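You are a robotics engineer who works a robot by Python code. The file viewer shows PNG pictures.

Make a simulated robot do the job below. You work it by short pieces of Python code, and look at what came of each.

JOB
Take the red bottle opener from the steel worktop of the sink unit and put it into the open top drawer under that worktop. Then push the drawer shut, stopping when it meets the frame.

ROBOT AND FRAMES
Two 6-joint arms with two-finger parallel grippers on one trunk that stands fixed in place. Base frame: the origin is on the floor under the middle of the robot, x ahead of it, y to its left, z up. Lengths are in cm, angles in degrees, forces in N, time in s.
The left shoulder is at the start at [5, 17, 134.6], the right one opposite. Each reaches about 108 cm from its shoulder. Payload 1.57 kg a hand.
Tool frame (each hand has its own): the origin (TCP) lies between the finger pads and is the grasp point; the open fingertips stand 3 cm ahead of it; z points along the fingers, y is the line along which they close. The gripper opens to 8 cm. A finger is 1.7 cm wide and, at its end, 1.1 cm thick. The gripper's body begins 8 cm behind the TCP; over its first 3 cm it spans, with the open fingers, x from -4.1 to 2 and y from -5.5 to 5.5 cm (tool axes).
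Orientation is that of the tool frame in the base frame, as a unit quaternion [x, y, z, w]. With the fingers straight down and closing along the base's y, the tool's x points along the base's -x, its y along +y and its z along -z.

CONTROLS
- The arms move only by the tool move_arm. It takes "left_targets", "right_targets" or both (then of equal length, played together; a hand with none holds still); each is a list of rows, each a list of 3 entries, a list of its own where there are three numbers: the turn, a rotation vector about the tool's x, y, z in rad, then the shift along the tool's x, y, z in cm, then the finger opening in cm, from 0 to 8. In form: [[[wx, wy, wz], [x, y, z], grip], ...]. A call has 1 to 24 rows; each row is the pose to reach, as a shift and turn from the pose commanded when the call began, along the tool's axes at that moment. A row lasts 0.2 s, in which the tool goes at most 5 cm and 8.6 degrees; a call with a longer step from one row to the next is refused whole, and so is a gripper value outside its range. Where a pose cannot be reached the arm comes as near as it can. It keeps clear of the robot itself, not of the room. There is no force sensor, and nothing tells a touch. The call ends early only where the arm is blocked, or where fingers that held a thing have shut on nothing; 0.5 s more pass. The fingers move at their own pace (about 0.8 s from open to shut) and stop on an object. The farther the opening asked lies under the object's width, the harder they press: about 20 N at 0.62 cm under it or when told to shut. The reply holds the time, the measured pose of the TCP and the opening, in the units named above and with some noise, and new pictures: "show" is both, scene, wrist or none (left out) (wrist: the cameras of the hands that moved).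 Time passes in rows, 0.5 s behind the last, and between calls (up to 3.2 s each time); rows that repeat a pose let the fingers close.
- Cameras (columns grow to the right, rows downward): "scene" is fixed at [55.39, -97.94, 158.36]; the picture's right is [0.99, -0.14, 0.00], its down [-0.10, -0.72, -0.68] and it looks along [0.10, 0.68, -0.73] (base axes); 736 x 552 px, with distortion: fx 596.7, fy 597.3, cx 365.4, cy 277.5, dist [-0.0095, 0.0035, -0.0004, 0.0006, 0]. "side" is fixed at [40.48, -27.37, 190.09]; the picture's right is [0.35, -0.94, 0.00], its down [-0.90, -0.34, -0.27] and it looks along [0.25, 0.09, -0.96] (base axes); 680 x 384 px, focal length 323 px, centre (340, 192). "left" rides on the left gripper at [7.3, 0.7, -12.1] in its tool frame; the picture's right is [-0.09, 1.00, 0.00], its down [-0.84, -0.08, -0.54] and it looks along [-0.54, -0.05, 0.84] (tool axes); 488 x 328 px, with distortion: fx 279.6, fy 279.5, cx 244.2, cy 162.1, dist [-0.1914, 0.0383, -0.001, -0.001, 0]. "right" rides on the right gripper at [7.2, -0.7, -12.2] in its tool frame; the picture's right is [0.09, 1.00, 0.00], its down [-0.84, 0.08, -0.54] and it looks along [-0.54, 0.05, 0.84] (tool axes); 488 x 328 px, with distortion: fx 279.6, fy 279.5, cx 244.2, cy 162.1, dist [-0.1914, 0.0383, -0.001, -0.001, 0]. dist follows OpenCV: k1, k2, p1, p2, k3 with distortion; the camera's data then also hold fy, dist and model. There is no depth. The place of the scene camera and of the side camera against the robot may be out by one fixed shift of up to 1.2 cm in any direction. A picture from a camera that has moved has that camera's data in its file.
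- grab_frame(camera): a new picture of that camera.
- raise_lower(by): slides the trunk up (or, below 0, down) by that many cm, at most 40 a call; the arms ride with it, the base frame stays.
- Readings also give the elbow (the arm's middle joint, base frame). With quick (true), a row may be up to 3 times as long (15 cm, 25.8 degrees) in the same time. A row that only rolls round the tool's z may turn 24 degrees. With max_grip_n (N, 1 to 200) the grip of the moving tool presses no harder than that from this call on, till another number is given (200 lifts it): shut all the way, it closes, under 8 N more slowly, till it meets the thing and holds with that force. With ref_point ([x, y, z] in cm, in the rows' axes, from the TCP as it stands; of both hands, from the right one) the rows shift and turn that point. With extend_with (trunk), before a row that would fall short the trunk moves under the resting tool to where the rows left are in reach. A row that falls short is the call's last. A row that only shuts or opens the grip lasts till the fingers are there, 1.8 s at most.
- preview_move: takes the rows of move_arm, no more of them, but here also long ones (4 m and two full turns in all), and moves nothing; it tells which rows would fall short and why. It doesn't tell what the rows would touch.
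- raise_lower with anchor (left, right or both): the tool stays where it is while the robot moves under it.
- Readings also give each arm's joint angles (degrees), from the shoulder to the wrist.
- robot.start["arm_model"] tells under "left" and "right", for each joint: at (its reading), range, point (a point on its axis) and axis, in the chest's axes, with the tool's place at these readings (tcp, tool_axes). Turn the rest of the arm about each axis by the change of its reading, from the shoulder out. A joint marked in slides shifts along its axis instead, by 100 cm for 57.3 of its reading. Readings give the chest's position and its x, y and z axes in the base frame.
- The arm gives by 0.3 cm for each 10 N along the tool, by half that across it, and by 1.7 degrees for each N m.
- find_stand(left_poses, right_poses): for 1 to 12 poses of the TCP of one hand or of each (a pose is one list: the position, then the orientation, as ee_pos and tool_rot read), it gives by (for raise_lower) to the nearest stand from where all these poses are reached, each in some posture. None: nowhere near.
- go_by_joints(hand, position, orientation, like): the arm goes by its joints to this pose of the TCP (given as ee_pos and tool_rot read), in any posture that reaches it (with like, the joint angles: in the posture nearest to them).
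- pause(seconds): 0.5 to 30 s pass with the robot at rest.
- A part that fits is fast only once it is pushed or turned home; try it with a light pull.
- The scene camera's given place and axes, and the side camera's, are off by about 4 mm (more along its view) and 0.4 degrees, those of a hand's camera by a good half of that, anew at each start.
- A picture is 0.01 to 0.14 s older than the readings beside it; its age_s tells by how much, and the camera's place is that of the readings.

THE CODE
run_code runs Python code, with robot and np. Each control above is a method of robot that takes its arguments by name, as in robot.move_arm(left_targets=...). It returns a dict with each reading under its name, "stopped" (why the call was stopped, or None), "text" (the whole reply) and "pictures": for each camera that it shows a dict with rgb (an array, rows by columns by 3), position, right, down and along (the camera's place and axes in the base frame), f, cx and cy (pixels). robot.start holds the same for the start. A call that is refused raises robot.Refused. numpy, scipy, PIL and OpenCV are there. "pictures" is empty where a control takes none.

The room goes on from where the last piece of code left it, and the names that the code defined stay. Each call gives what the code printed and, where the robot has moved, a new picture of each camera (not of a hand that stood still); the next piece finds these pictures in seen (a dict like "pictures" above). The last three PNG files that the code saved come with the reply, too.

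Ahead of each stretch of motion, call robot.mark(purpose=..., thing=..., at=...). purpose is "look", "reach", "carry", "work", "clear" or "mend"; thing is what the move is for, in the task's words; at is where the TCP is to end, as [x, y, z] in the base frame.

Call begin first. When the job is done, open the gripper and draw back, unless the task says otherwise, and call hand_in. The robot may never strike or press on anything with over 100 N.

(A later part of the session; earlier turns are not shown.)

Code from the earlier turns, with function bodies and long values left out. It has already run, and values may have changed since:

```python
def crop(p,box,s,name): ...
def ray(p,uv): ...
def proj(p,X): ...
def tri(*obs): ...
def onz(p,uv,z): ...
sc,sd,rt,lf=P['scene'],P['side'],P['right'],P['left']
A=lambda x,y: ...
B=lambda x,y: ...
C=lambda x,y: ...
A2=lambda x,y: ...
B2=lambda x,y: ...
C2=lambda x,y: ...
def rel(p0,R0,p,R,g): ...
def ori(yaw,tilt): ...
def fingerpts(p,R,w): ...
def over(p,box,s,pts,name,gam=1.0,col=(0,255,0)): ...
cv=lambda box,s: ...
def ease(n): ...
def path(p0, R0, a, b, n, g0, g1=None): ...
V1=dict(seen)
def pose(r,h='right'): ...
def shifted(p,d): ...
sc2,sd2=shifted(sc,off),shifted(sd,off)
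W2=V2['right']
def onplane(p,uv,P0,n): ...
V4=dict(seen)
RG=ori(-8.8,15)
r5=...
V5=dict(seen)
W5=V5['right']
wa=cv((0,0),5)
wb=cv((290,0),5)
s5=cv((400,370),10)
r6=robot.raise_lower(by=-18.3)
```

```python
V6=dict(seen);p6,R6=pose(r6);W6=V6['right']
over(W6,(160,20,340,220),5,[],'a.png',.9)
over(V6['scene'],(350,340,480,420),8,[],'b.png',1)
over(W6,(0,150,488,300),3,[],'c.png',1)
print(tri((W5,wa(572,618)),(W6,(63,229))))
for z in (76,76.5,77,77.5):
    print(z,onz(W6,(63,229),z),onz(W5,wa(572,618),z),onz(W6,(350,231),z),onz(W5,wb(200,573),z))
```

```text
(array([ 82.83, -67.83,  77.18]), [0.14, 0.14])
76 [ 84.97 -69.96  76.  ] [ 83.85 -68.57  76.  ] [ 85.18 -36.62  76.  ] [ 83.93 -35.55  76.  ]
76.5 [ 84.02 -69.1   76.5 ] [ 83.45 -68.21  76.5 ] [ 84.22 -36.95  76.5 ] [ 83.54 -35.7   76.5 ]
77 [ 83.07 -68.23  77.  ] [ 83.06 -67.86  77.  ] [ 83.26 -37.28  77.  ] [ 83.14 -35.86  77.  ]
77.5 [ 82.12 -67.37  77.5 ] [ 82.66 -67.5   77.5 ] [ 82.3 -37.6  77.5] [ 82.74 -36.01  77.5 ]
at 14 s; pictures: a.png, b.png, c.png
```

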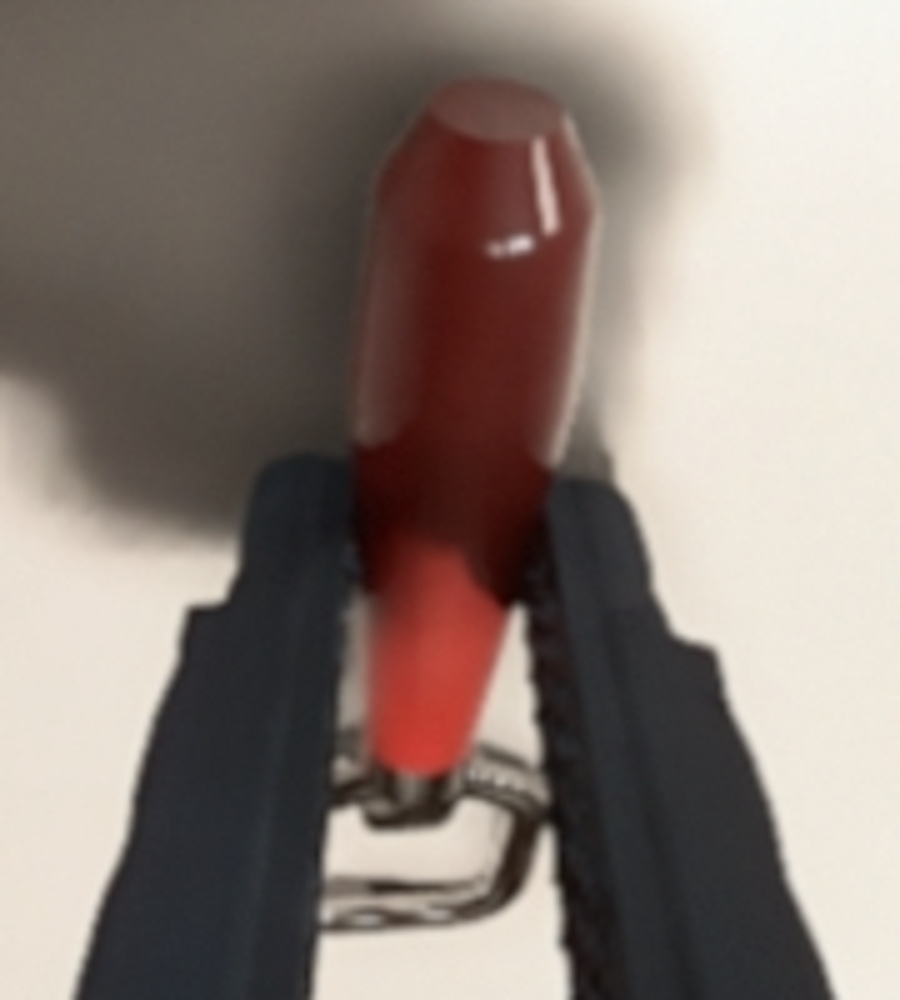

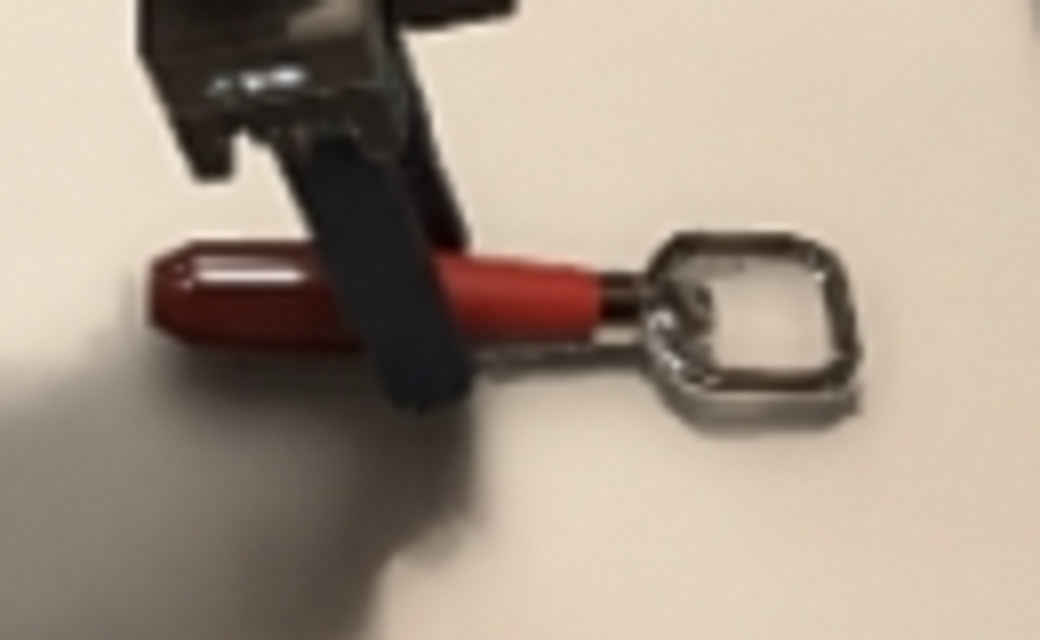

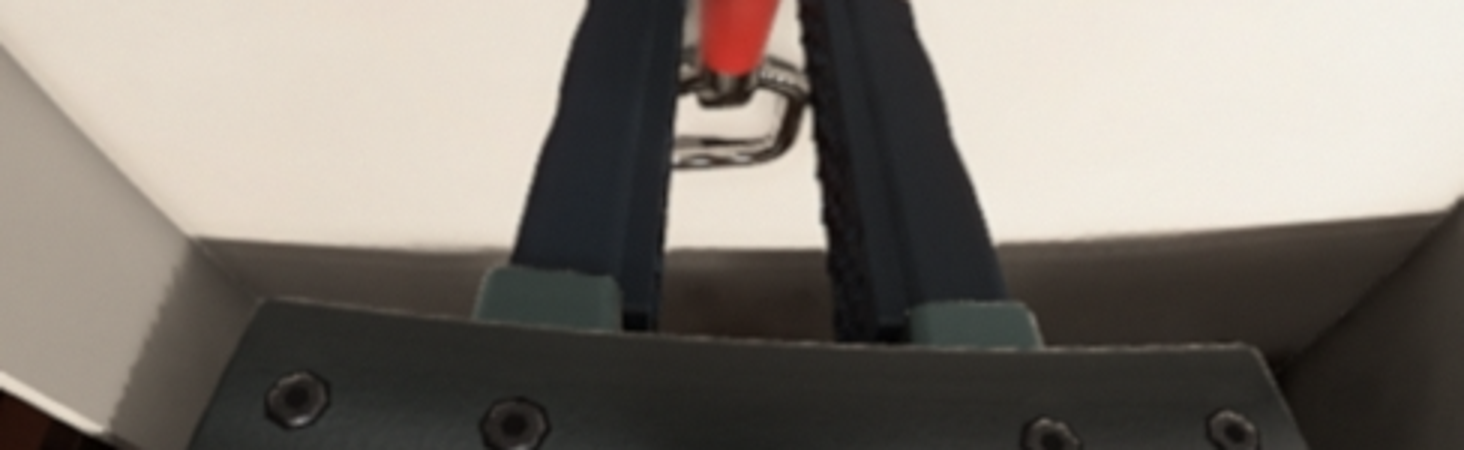

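```python
robot.mark(purpose='clear',thing='red bottle opener',at=[68.4,-46.6,92.8])
r7=robot.move_arm(right_targets=[[[0,0,0],[0,0,0],4.5]]);print(r7['right_gripper_width'],r7['stopped'])
if r7['right_gripper_width']>3.8:
    r8=robot.raise_lower(by=12.7);print(r8['text'])
over(V6['left'],(0,80,400,300),3,[],'a.png',.5)
over(V1['left'],(0,40,400,200),3,[],'b.png',.5)
over(V4['left'],(0,60,400,260),3,[],'c.png',.5)
```

```text
4.46 None
time: 16.3
left_ee_pos: [66.76, 16.95, 92.32]
left_tool_rot: [0.001, 1.0, 0.001, 0.001]
left_gripper_width: 8.01
left_joint angles: [0.1, 0.0, 8.0, 4.4, -0.1, -89.9, -0.1]
left_elbow: [56.93, 17.03, 114.3]
right_ee_pos: [68.4, -46.54, 93.11]
right_tool_rot: [0.077, 0.989, -0.01, 0.129]
right_gripper_width: 4.46
right_joint angles: [26.4, 0.0, 7.0, 7.0, 4.6, -75.7, -18.1]
right_elbow: [53.79, -41.22, 114.61]
trunk travel left (down, up): [-64.8, 32.2]
chest position: [0.21, 0.12, 114.38]
chest axes: [[1.0, 0.0, -0.0012], [0.0, 1.0, 0.0004], [0.0012, -0.0004, 1.0]]
at 16 s; pictures: scene, right, left, side, a.png, b.png, c.png
```

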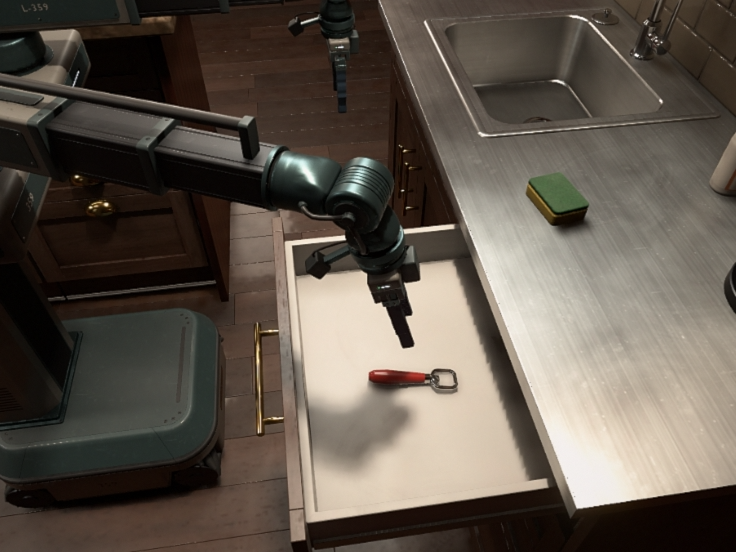

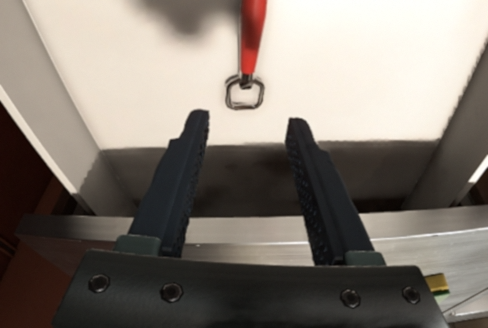

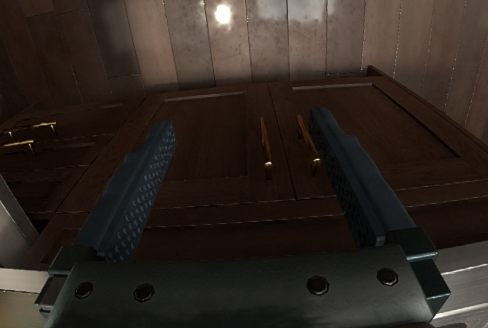

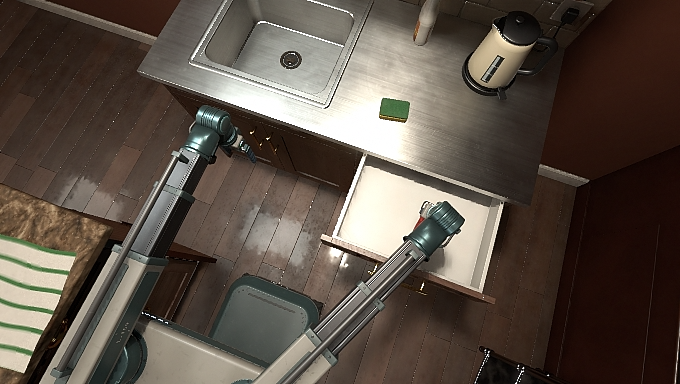

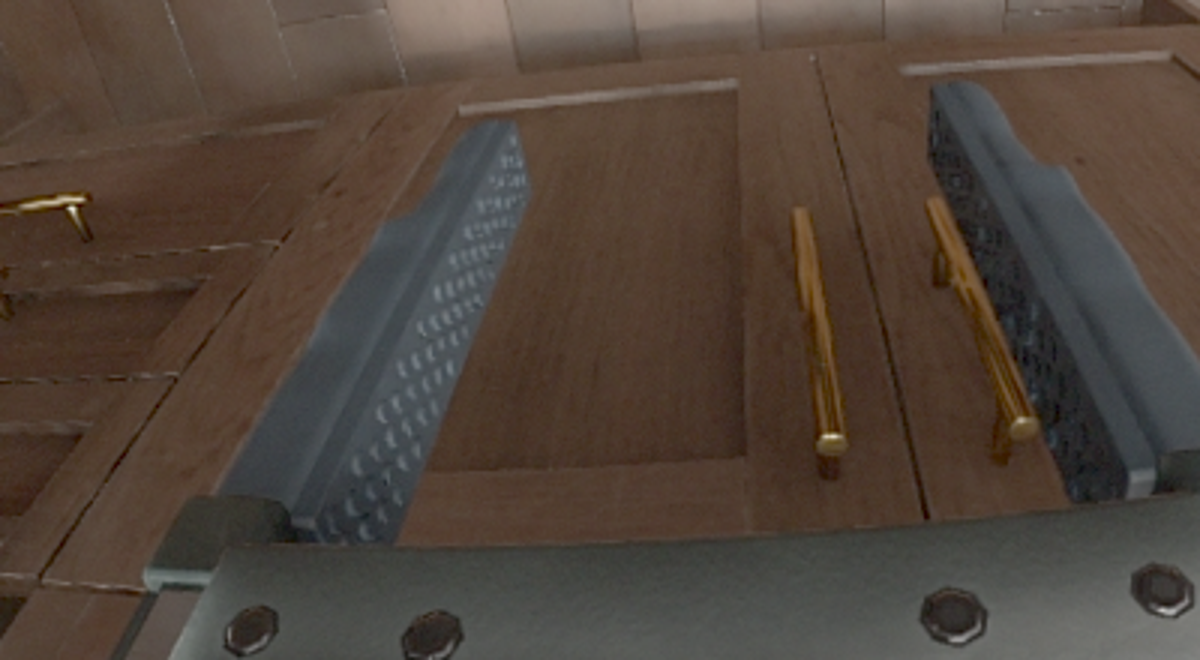

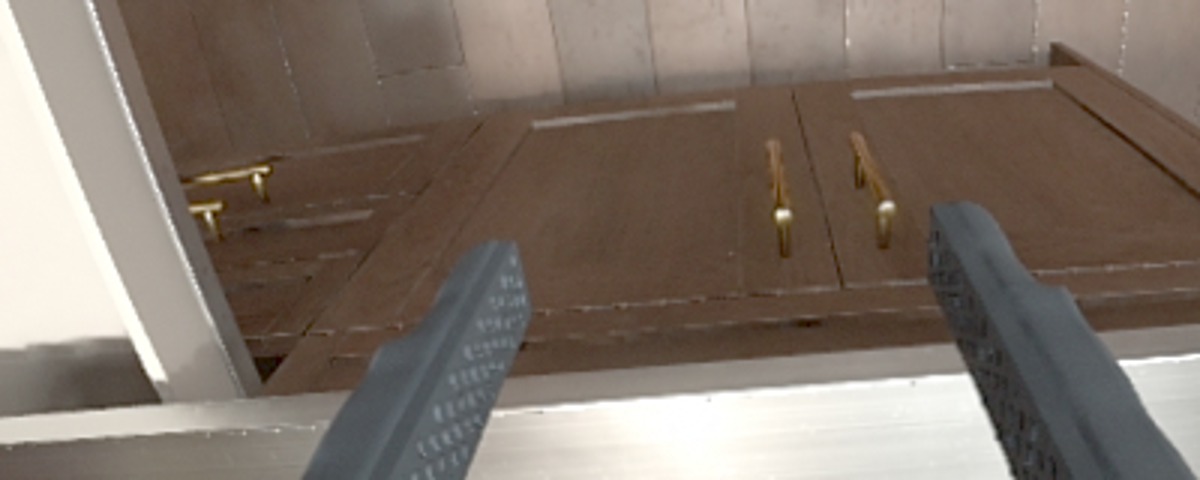

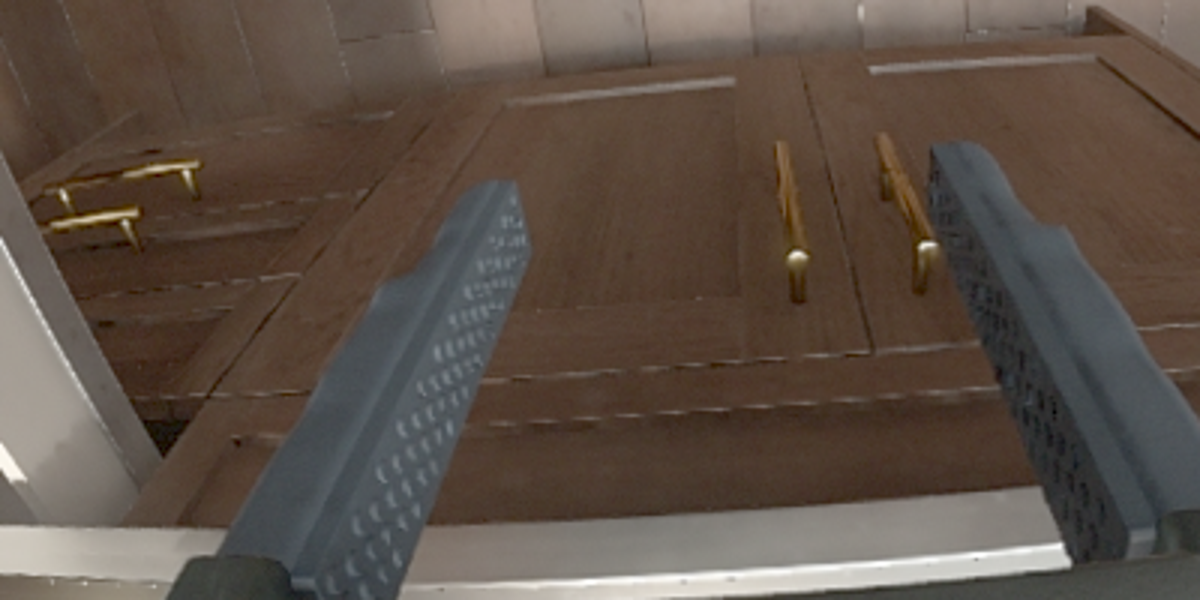

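```python
V8=dict(seen);p8,R8=pose(r8)
la=cv((0,80),3);lb=cv((0,40),3);lc=cv((0,60),3)
L6,L1,L4=V6['left'],V1['left'],V4['left']
print('door handle top',tri((L6,la(831,443)),(L1,lb(783,215)),(L4,lc(797,258))),tri((L6,la(1023,428)),(L1,lb(886,207)),(L4,lc(928,247))))
print('door handle bottom',tri((L6,la(800,212)),(L1,lb(772,144)),(L4,lc(781,145))))
print('front corner',tri((L6,la(42,580)),(L1,lb(304,333)),(L4,lc(209,396))))
print('low handle',tri((L6,la(90,198)),(L1,lb(271,169)),(L4,lc(202,164))))
print('door gap',tri((L1,lb(843,288)),(L4,lc(873,352))))
print('handle corr',tri((sc2,A2(122,936)),(rt,C2(661,111)),(sd2,C(508,657))),tri((sc2,A2(110,492)),(rt,C2(1137,170)),(sd2,C(272,568))))
print('front top corr',tri((sc2,A2(245,1367)),(rt,C2(157,227))))
rows=path(p8,RG,(p8[0],p8[1],-8.8,15),(42.6,-47.3,0,20),10,4.5)
pv=robot.preview_move(right_targets=rows)['text'];print(pv)
if 'every row' in pv:
    robot.mark(purpose='reach',thing='drawer',at=[42.6,-47.3,81.4])
    r9=robot.move_arm(right_targets=rows);print(r9['text'])
```

```text
door handle top (array([82.38, 19.08, 70.18]), [0.08, 0.11, 0.1]) (array([82.25, 26.23, 70.39]), [0.05, 0.13, 0.14])
door handle bottom (array([82.86, 19.04, 52.57]), [0.1, 0.14, 0.13])
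front corner (array([ 86.68, -16.99,  73.4 ]), [0.11, 0.08, 0.09])
low handle (array([ 83.01, -35.48,  40.97]), [0.01, 0.01, 0.02])
door gap (array([87.44, 22.88, 72.32]), [0.06, 0.06])
handle corr (array([ 46.95, -54.82,  80.42]), [0.18, 0.21, 0.1]) (array([ 46.85, -34.83,  80.88]), [0.17, 0.26, 0.12])
front top corr (array([ 50.84, -72.75,  87.  ]), [0.12, 0.12])
every row is in reach
time: 19.3
left_ee_pos: [66.78, 16.94, 92.28]
left_tool_rot: [0.001, 1.0, 0.001, 0.001]
left_gripper_width: 8.01
left_joint angles: [0.0, 0.0, 8.0, 4.4, -0.1, -89.9, 0.0]
left_elbow: [56.93, 17.03, 114.3]
right_ee_pos: [42.55, -47.35, 93.54]
right_tool_rot: [0.002, 0.985, 0.001, 0.171]
right_gripper_width: 4.46
right_joint angles: [45.1, 0.0, 0.7, 0.7, 14.2, -76.1, -46.7]
right_elbow: [27.84, -40.15, 114.18]
right joints allow a turn about the tool's z of: [220.0, -120.0]
trunk travel left (down, up): [-64.8, 32.2]
chest position: [0.16, -0.02, 114.25]
chest axes: [[1.0, 0.0, -0.001], [0.0, 1.0, 0.0004], [0.001, -0.0004, 1.0]]
at 19 s; pictures: scene, right, side
```

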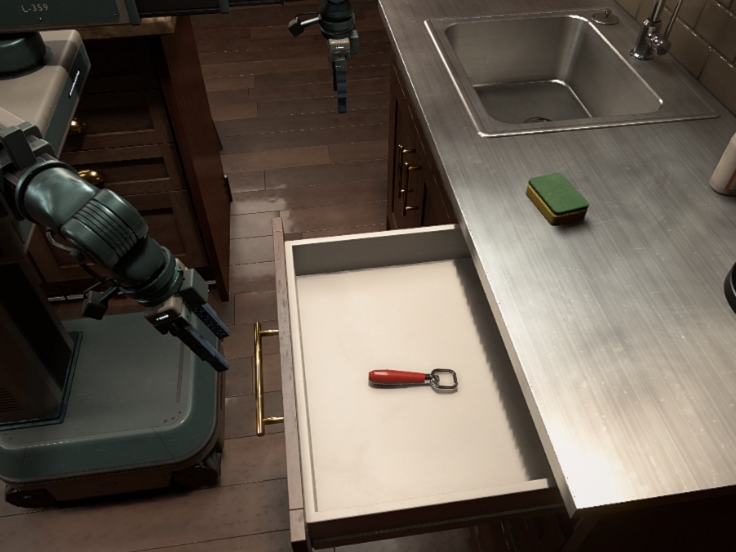

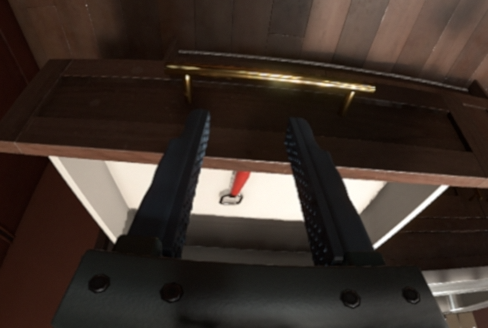

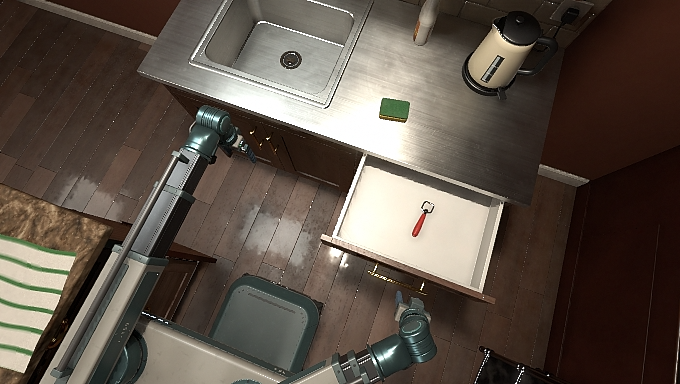

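```python
V9=dict(seen);p9,R9=pose(r9);W9=V9['right']
over(W9,(140,40,400,130),5,[[46.9,-54.8,80.7],[46.9,-34.8,80.7]],'a.png',.6)
print(tri((W9,(166,69.5)),(rt,C2(661,111)),(sc2,A2(122,936))),tri((W9,(375.5,89)),(rt,C2(1137,170)),(sc2,A2(110,492))))
print(tri((W9,(166,69.5)),(rt,C2(661,111))),tri((W9,(375.5,89)),(rt,C2(1137,170))))
pts=[p9+R9.apply([x,y,z]) for x in (-4.1,-6.5) for y in (-2,2) for z in (-11,-15)]
over(V9['scene'],(60,220,260,390),5,pts,'b.png',.7)
```

```text
(array([ 46.98, -54.68,  80.22]), [0.11, 0.12, 0.23]) (array([ 46.87, -34.2 ,  80.15]), [0.15, 0.07, 0.2])
(array([ 47.05, -54.61,  80.26]), [0.01, 0.01]) (array([ 46.94, -34.09,  80.14]), [0.06, 0.06])
at 19 s; pictures: a.png, b.png
```

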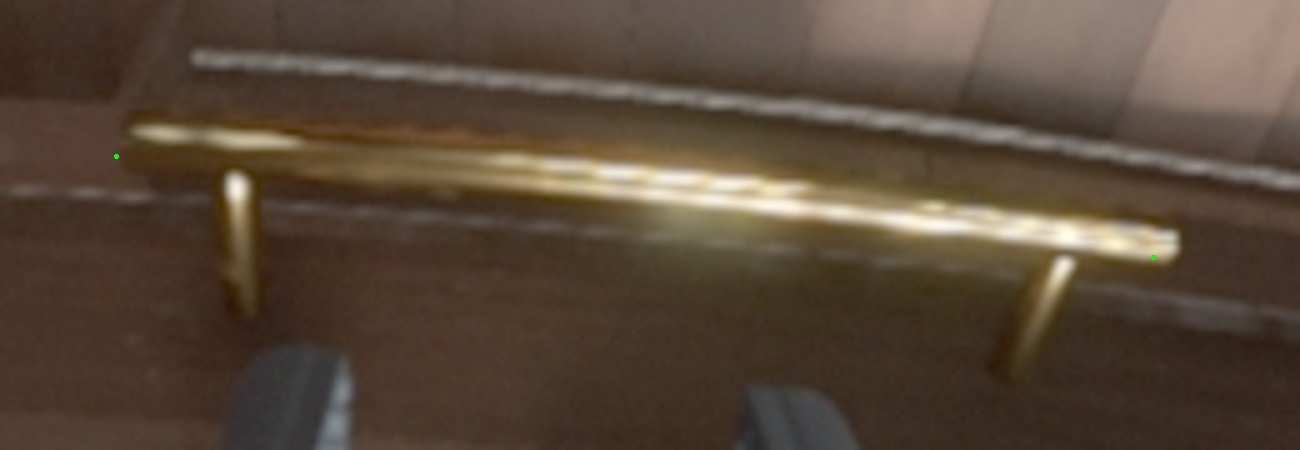

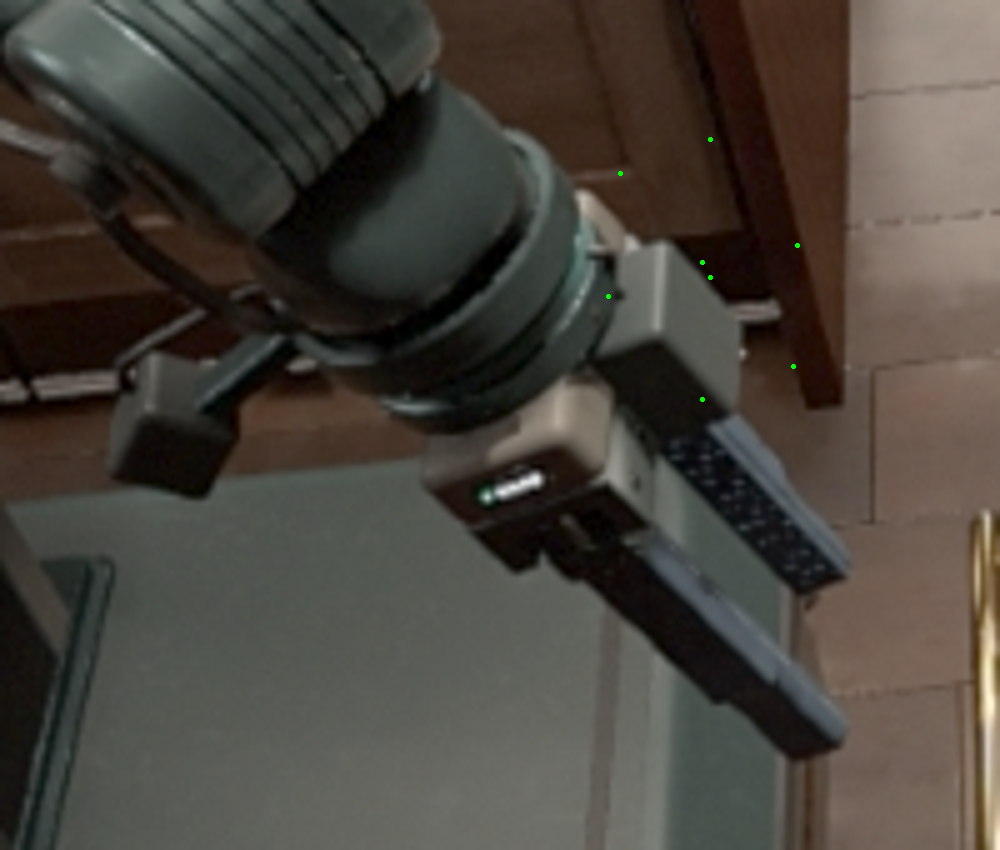

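```python
robot.mark(purpose='reach',thing='drawer',at=[42.6,-47.3,79.0])
r10=robot.raise_lower(by=-14.5);print(r10['right_ee_pos'],r10['stopped'])
p10,R10=pose(r10)
rows=path(p10,ori(0,20),(p10[0],p10[1],0,20),(79.0,p10[1],0,30),24,4.5)
pv=robot.preview_move(right_targets=rows)['text'];print(pv)
if 'every row' in pv and r10['stopped'] is None and abs(p10[2]-79.0)<.5:
    robot.mark(purpose='work',thing='drawer',at=[80.5,-47.3,80.6])
    r11=robot.move_arm(right_targets=rows);print(r11['text'])
```

```text
[42.55, -47.32, 78.95] None
every row is in reach
time: 26.4
left_ee_pos: [66.93, 17.1, 77.62]
left_tool_rot: [0.001, 1.0, 0.001, 0.001]
left_gripper_width: 8.01
left_joint angles: [0.0, 0.0, 8.0, 4.4, -0.1, -89.8, 0.0]
left_elbow: [56.62, 17.23, 99.97]
right_ee_pos: [78.93, -47.31, 80.42]
right_tool_rot: [0.001, 0.967, -0.001, 0.256]
right_gripper_width: 4.46
right_joint angles: [25.6, 0.0, 8.5, 8.5, 13.8, -63.3, -28.9]
right_elbow: [58.88, -42.86, 100.0]
right joints allow a turn about the tool's z of: [200.0, -140.0]
trunk travel left (down, up): [-50.3, 46.7]
chest position: [0.26, -0.03, 99.85]
chest axes: [[1.0, 0.0, -0.0016], [0.0, 1.0, 0.0008], [0.0016, -0.0008, 1.0]]
at 27 s; pictures: scene, right, left, side
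```

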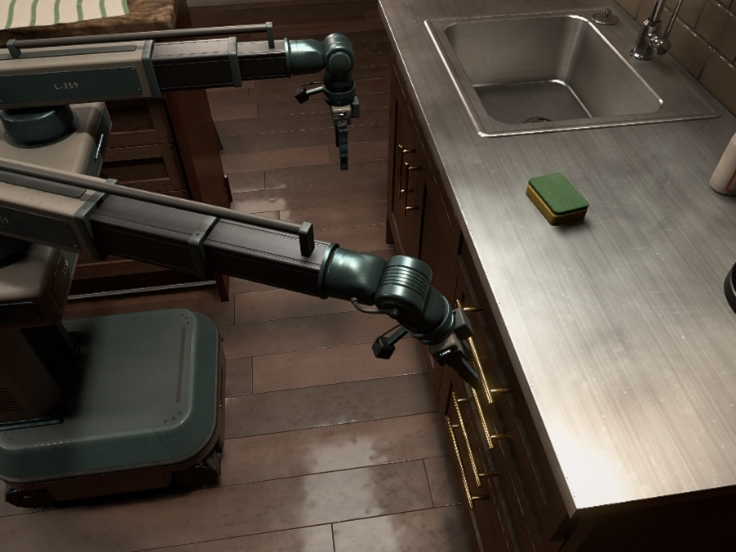

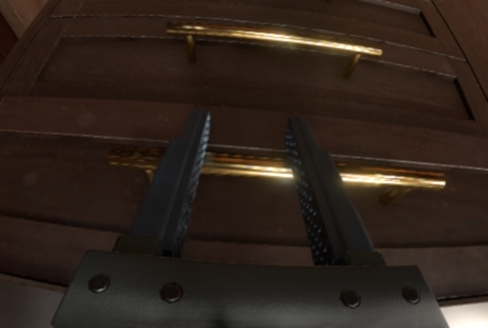

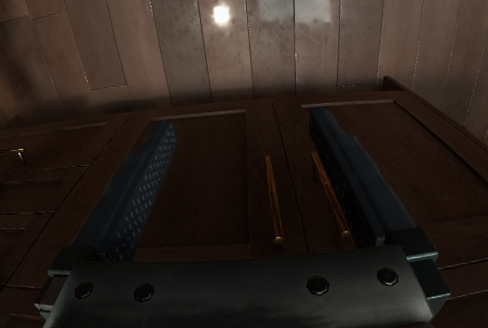

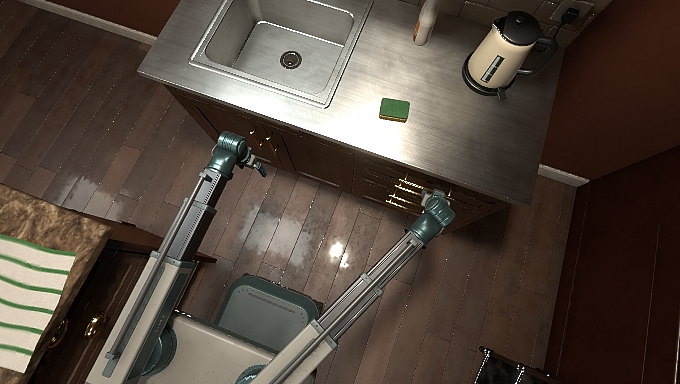

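```python
V11=dict(seen);p11,R11=pose(r11);W11=V11['right']
over(V11['scene'],(430,280,590,552),5,[],'a.png',.5)
over(W11,(0,0,488,328),3,[],'b.png',.5)
over(V11['side'],(340,145,510,245),8,[],'c.png',.5)
```

```text
at 27 s; pictures: a.png, b.png, c.png
```

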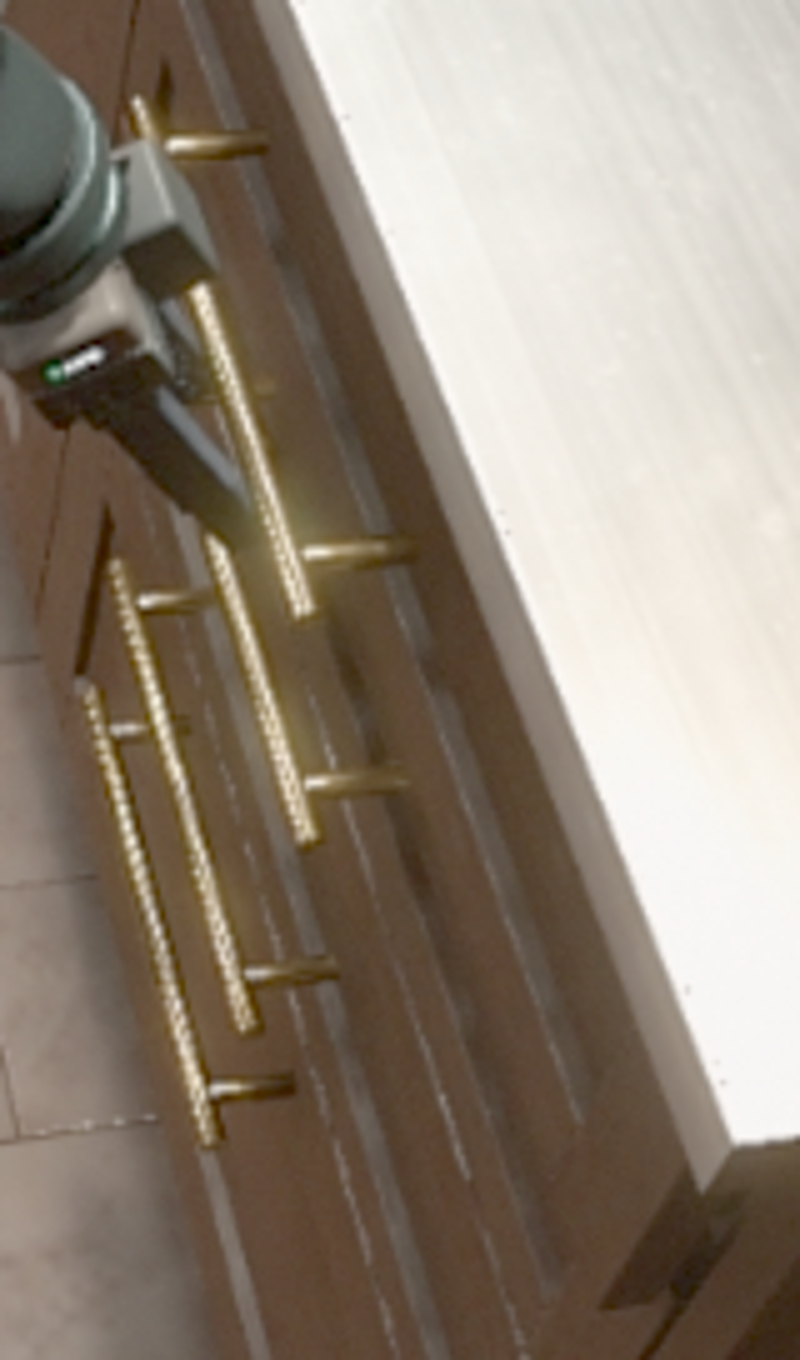

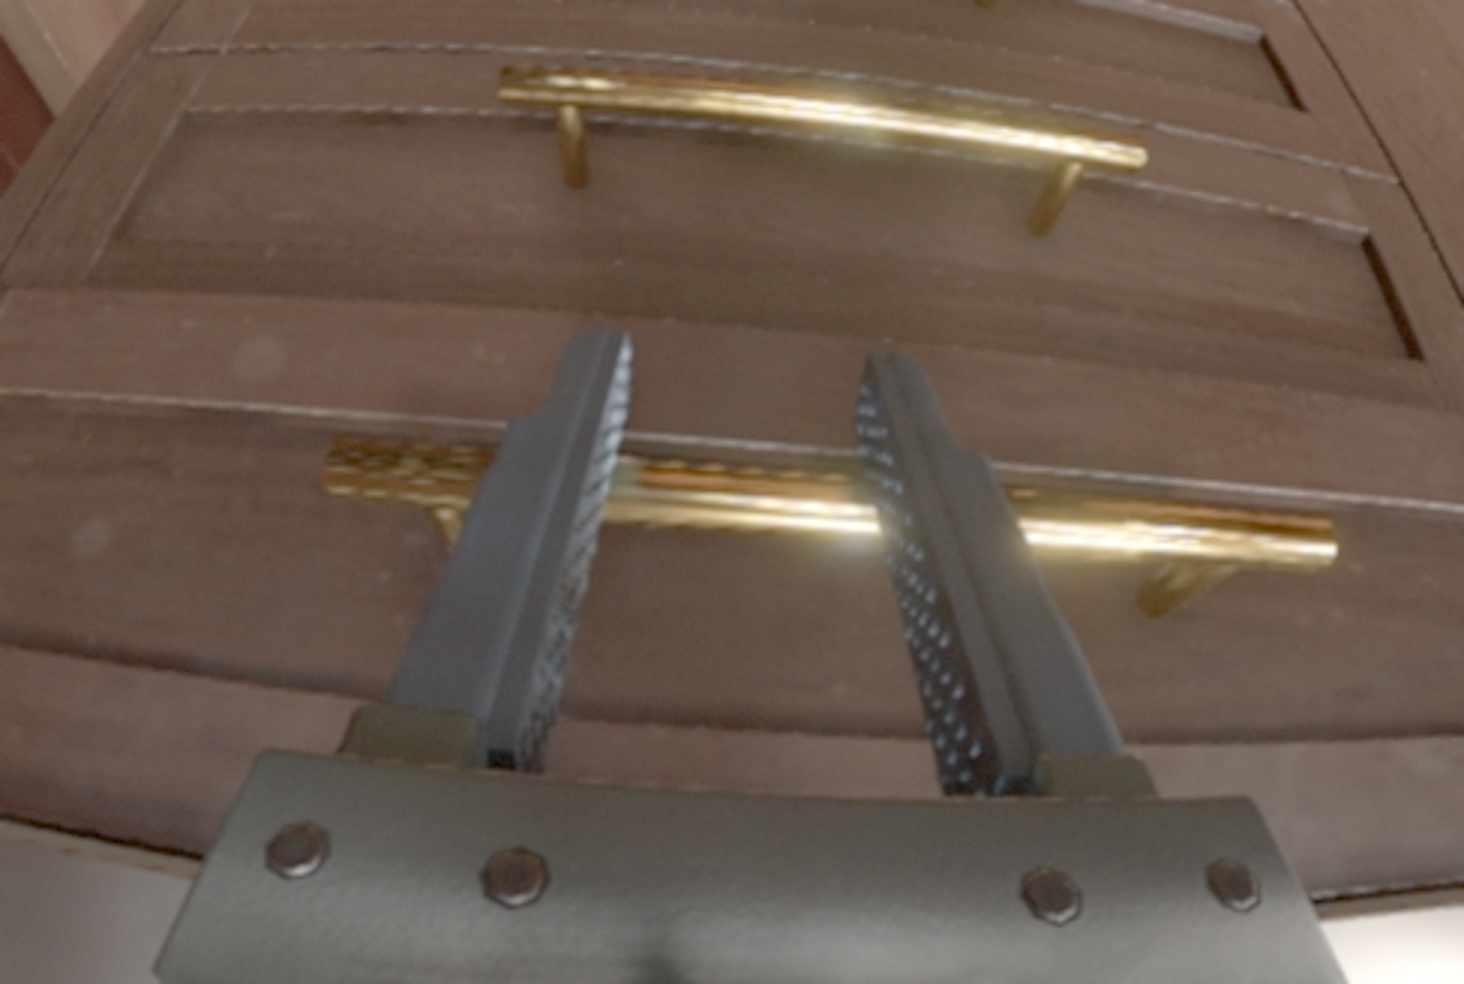

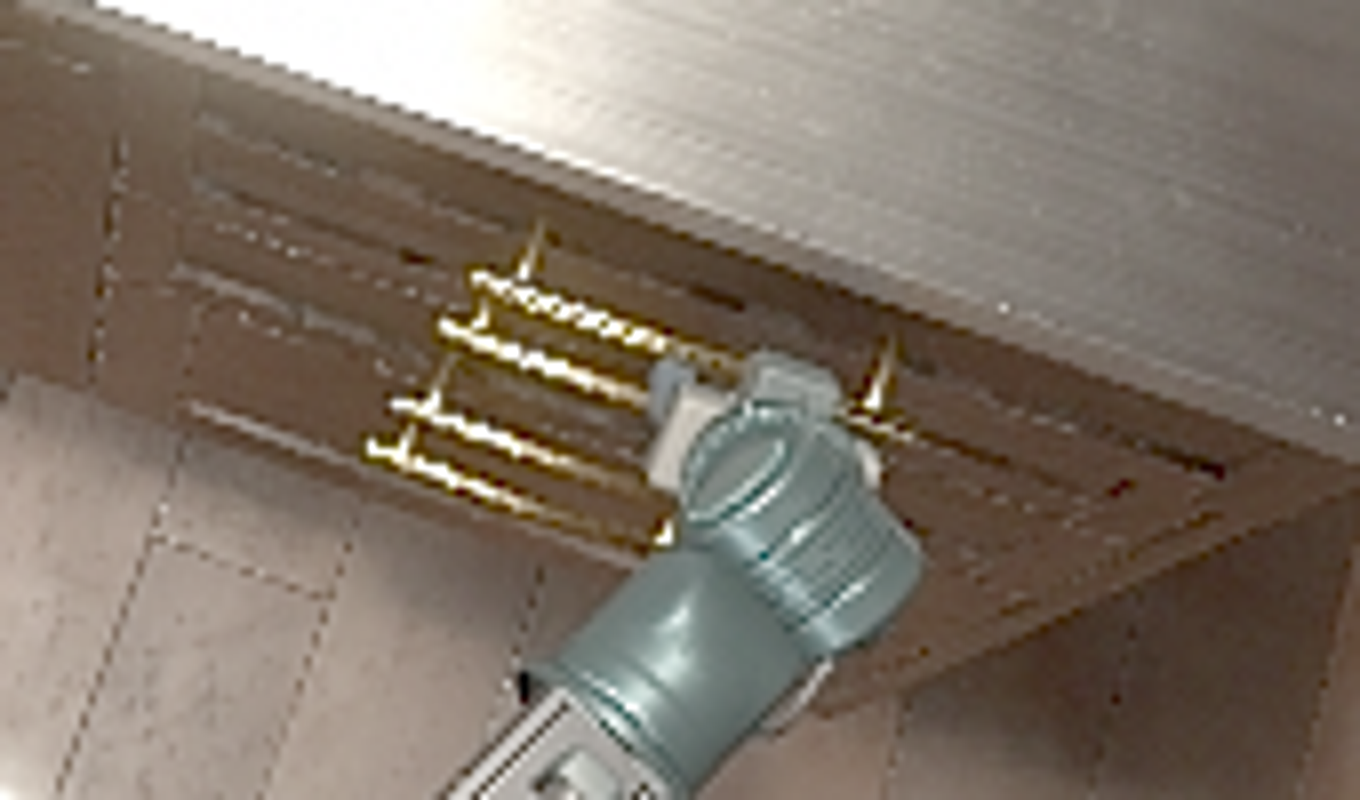

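```python
s=cv((430,280),5);ww=cv((0,0),3)
Y=np.array([0,1.,0])
for q in [(305,615),(311,843),(249,1030),(210,1144)]:
    print('near end',onplane(sc2,s(*q),np.array([0,-54.9,0]),Y))
for q in [(137,100),(117,562),(91,686)]:
    print('far end',onplane(sc2,s(*q),np.array([0,-34.7,0]),Y))
for q in [(328,466),(501,84)]: print('wrist R',onplane(W11,ww(*q),np.array([0,-54.6,0]),Y))
for q in [(1336,543),(1146,153)]: print('wrist L',onplane(W11,ww(*q),np.array([0,-34.3,0]),Y))
print(tri((sc2,s(305,615)),(W11,ww(328,466))),tri((sc2,s(311,843)),(W11,ww(501,84))))
```

```text
near end [ 80.48 -54.9   80.65]
near end [ 83.03 -54.9   65.85]
near end [ 82.99 -54.9   51.46]
near end [ 82.91 -54.9   41.08]
far end [ 80.53 -34.7   80.68]
far end [ 83.06 -34.7   51.32]
far end [ 82.99 -34.7   41.4 ]
wrist R [ 79.95 -54.6   80.59]
wrist R [ 82.43 -54.6   66.19]
wrist L [ 80.21 -34.3   80.47]
wrist L [ 82.63 -34.3   65.7 ]
(array([ 80.51, -54.81,  80.37]), [0.08, 0.08]) (array([ 83.05, -54.79,  65.5 ]), [0.09, 0.09])
at 27 s; pictures: none, as the robot has not moved
```

```python
RP=ori(0,30)
rows=path(p11,RP,(p11[0],p11[1],0,30),(p11[0]+2.6,p11[1],0,30),7,4.5)
robot.mark(purpose='work',thing='drawer',at=[81.55,-47.3,80.4])
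r12=robot.move_arm(right_targets=rows);print(r12['text'])
def gf(c):
    r=robot.grab_frame(camera=c)
    return r['pictures'][c] if 'pictures' in r else r
S12=gf('scene');W12=gf('right')
over(S12,(430,280,590,552),5,[],'a.png',.5)
over(W12,(0,0,488,328),3,[],'b.png',.5)
```

```text
time: 28.0
left_ee_pos: [66.89, 17.09, 77.64]
left_tool_rot: [0.001, 1.0, 0.001, 0.001]
left_gripper_width: 8.01
left_joint angles: [0.0, 0.0, 8.0, 4.4, -0.1, -89.9, 0.0]
left_elbow: [56.62, 17.23, 99.97]
right_ee_pos: [81.3, -47.19, 80.48]
right_tool_rot: [0.0, 0.966, -0.001, 0.257]
right_gripper_width: 4.46
right_joint angles: [24.8, 0.0, 9.1, 9.1, 13.4, -63.0, -28.0]
right_elbow: [61.39, -42.9, 99.56]
right joints allow a turn about the tool's z of: [200.0, -140.0]
trunk travel left (down, up): [-50.3, 46.7]
chest position: [0.21, -0.01, 99.85]
chest axes: [[1.0, -0.0002, -0.0012], [0.0002, 1.0, 0.0006], [0.0012, -0.0006, 1.0]]
at 28 s; pictures: scene, right, side, a.png, b.png
```

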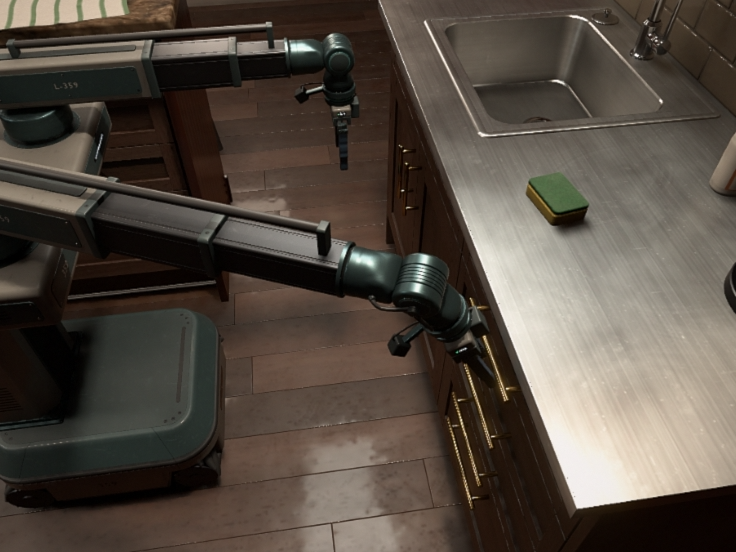

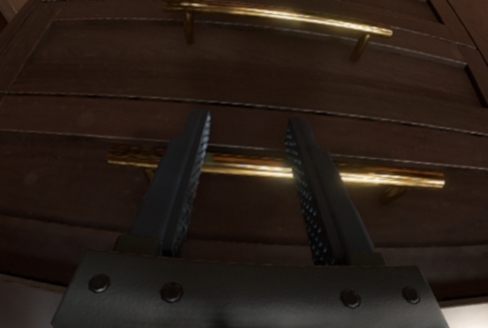

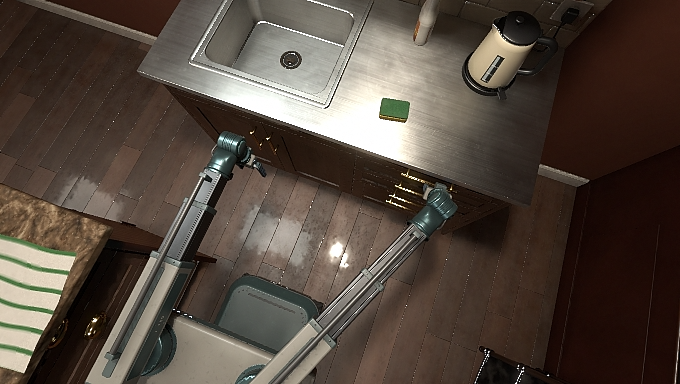

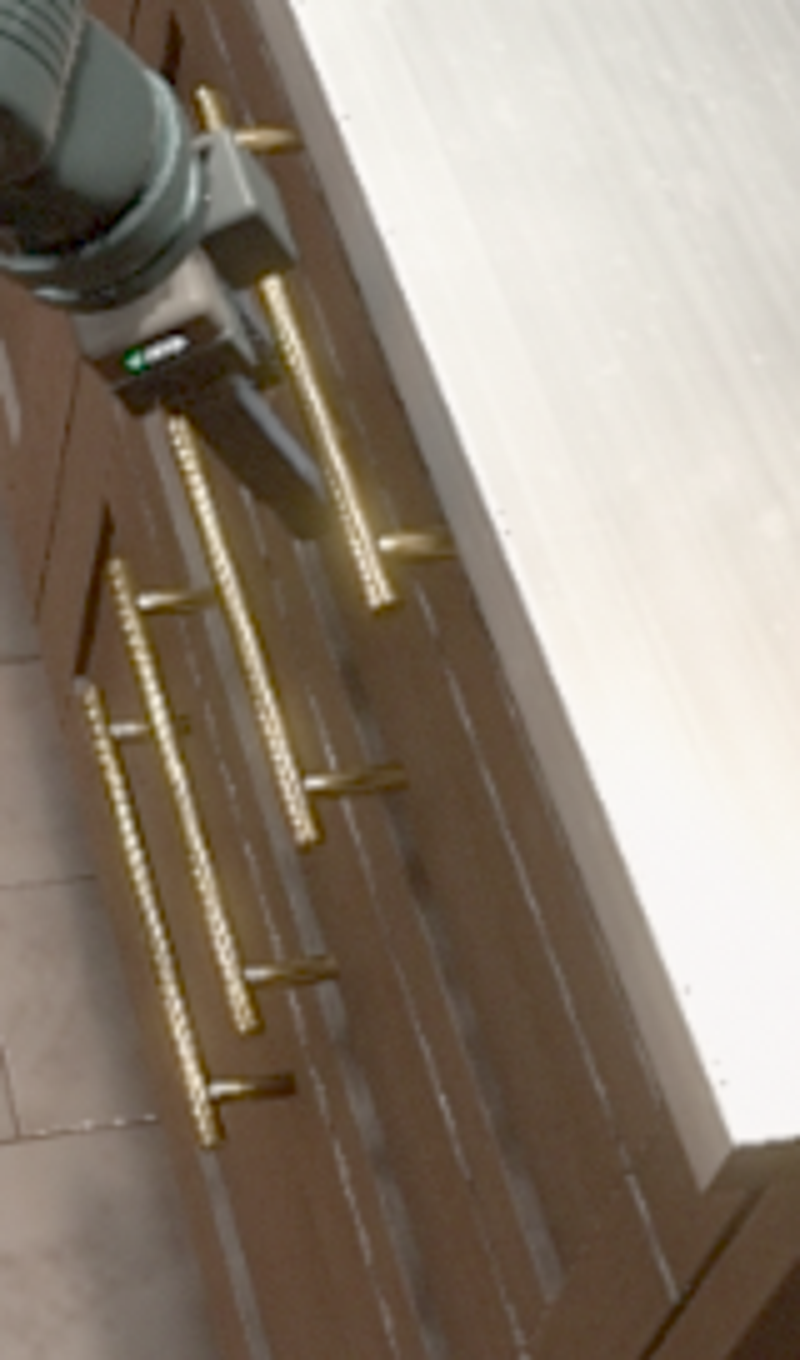

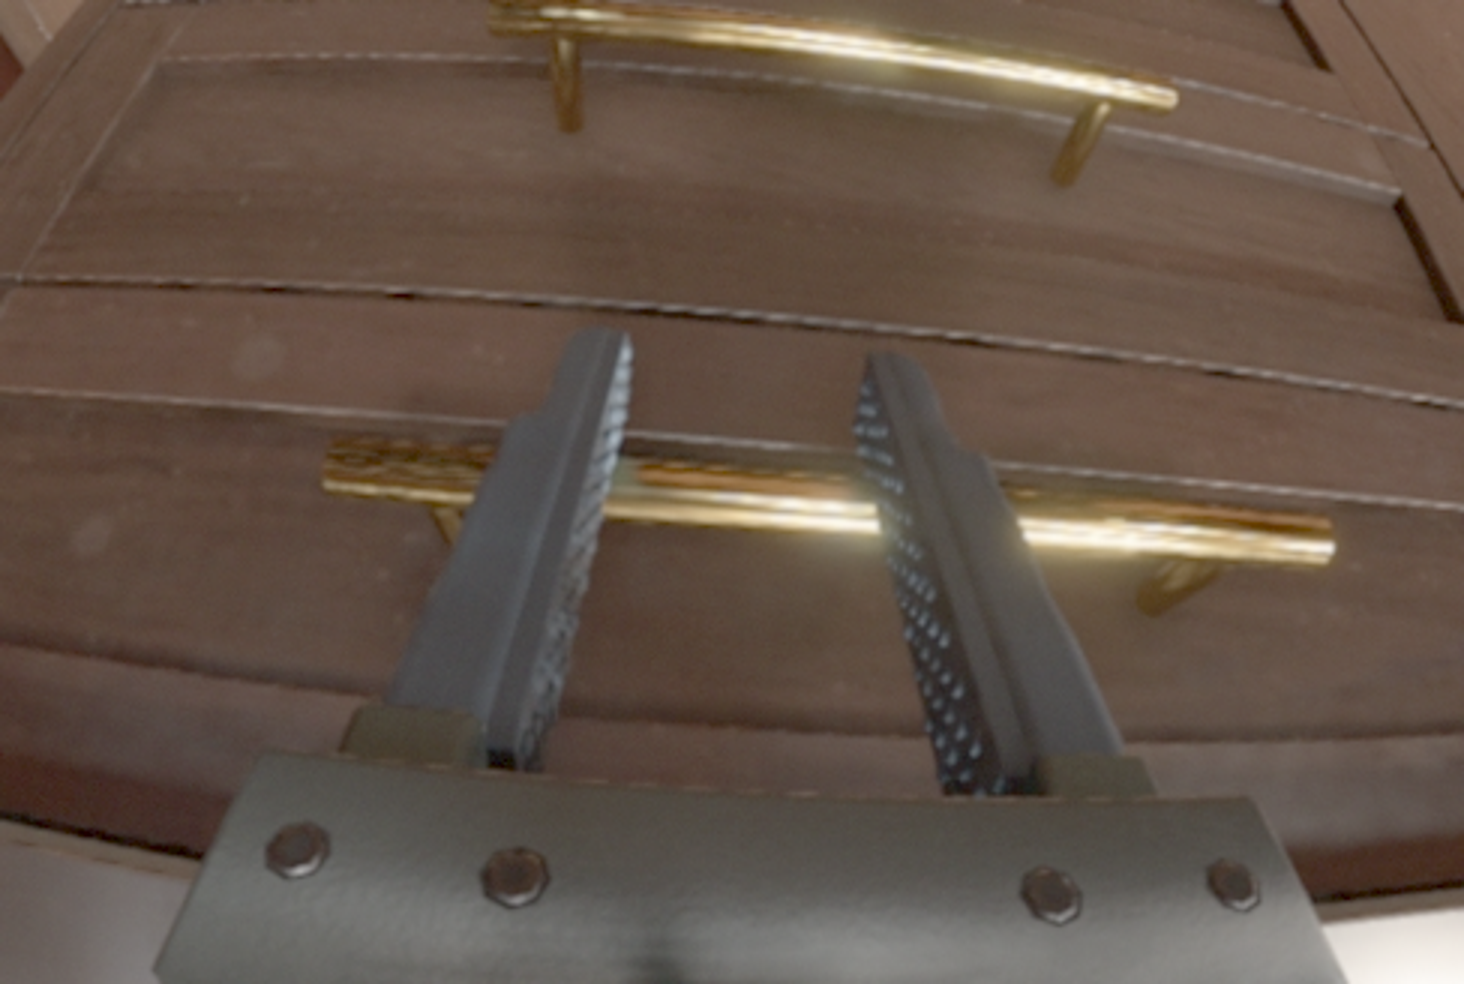

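```python
h1=onplane(sc2,s(384,605),np.array([0,-54.9,0]),Y);h2=onplane(sc2,s(311,843),np.array([0,-54.9,0]),Y)
print(h1,h2,onplane(sc2,s(204,92),np.array([0,-34.7,0]),Y))
print(tri((sc2,s(384,605)),(W12,ww(326,465))),tri((sc2,s(311,843)),(W12,ww(489,18))))
for q in [(1333,541),(1177,96)]: print('wrist L',onplane(W12,ww(*q),np.array([0,-34.3,0]),Y))
if abs(h1[0]-h2[0])<0.12:
    p12,_=pose(r12)
    rows=path(p12,RP,(p12[0],p12[1],0,30),(p12[0]-14,p12[1],0,30),7,4.5)
    for i,r in enumerate(rows): r[2]=[4.5,5.2,6,6.8,7.5,8,8][i]
    robot.mark(purpose='clear',thing='drawer',at=[67.5,-47.2,80.5])
    r13=robot.move_arm(right_targets=rows);print(r13['text'])
    S13=gf('scene');over(S13,(430,280,590,552),5,[],'a.png',.5)
```

```text
[ 82.88 -54.9   80.64] [ 83.03 -54.9   65.85] [ 82.87 -34.7   80.7 ]
(array([ 82.92, -54.82,  80.42]), [0.05, 0.05]) (array([ 83.06, -54.8 ,  65.59]), [0.05, 0.05])
wrist L [ 82.49 -34.3   80.53]
wrist L [ 82.63 -34.3   65.81]
at 28 s; pictures: none, as the robot has not moved
```

```python
p12,_=pose(r12)
rows=path(p12,RP,(p12[0],p12[1],0,30),(p12[0]-14,p12[1],0,30),7,4.5)
for i,r in enumerate(rows): r[2]=[4.5,5.2,6,6.8,7.5,8,8][i]
robot.mark(purpose='clear',thing='drawer',at=[67.5,-47.2,80.5])
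r13=robot.move_arm(right_targets=rows);print(r13['text'])
S13=gf('scene');over(S13,(430,280,590,552),5,[],'a.png',.5)
```

```text
time: 29.7
left_ee_pos: [66.93, 17.12, 77.64]
left_tool_rot: [0.001, 1.0, 0.001, 0.001]
left_gripper_width: 8.01
left_joint angles: [0.0, 0.0, 8.0, 4.4, -0.1, -89.9, 0.0]
left_elbow: [56.62, 17.23, 99.97]
right_ee_pos: [67.62, -47.14, 80.7]
right_tool_rot: [0.001, 0.966, -0.001, 0.259]
right_gripper_width: 7.96
right_joint angles: [30.3, 0.0, 5.6, 5.6, 16.3, -64.2, -34.1]
right_elbow: [47.87, -42.05, 99.59]
right joints allow a turn about the tool's z of: [200.0, -130.0]
trunk travel left (down, up): [-50.3, 46.7]
chest position: [0.23, 0.01, 99.85]
chest axes: [[1.0, 0.0, -0.0013], [0.0, 1.0, 0.0004], [0.0013, -0.0004, 1.0]]
at 30 s; pictures: scene, right, side, a.png
```

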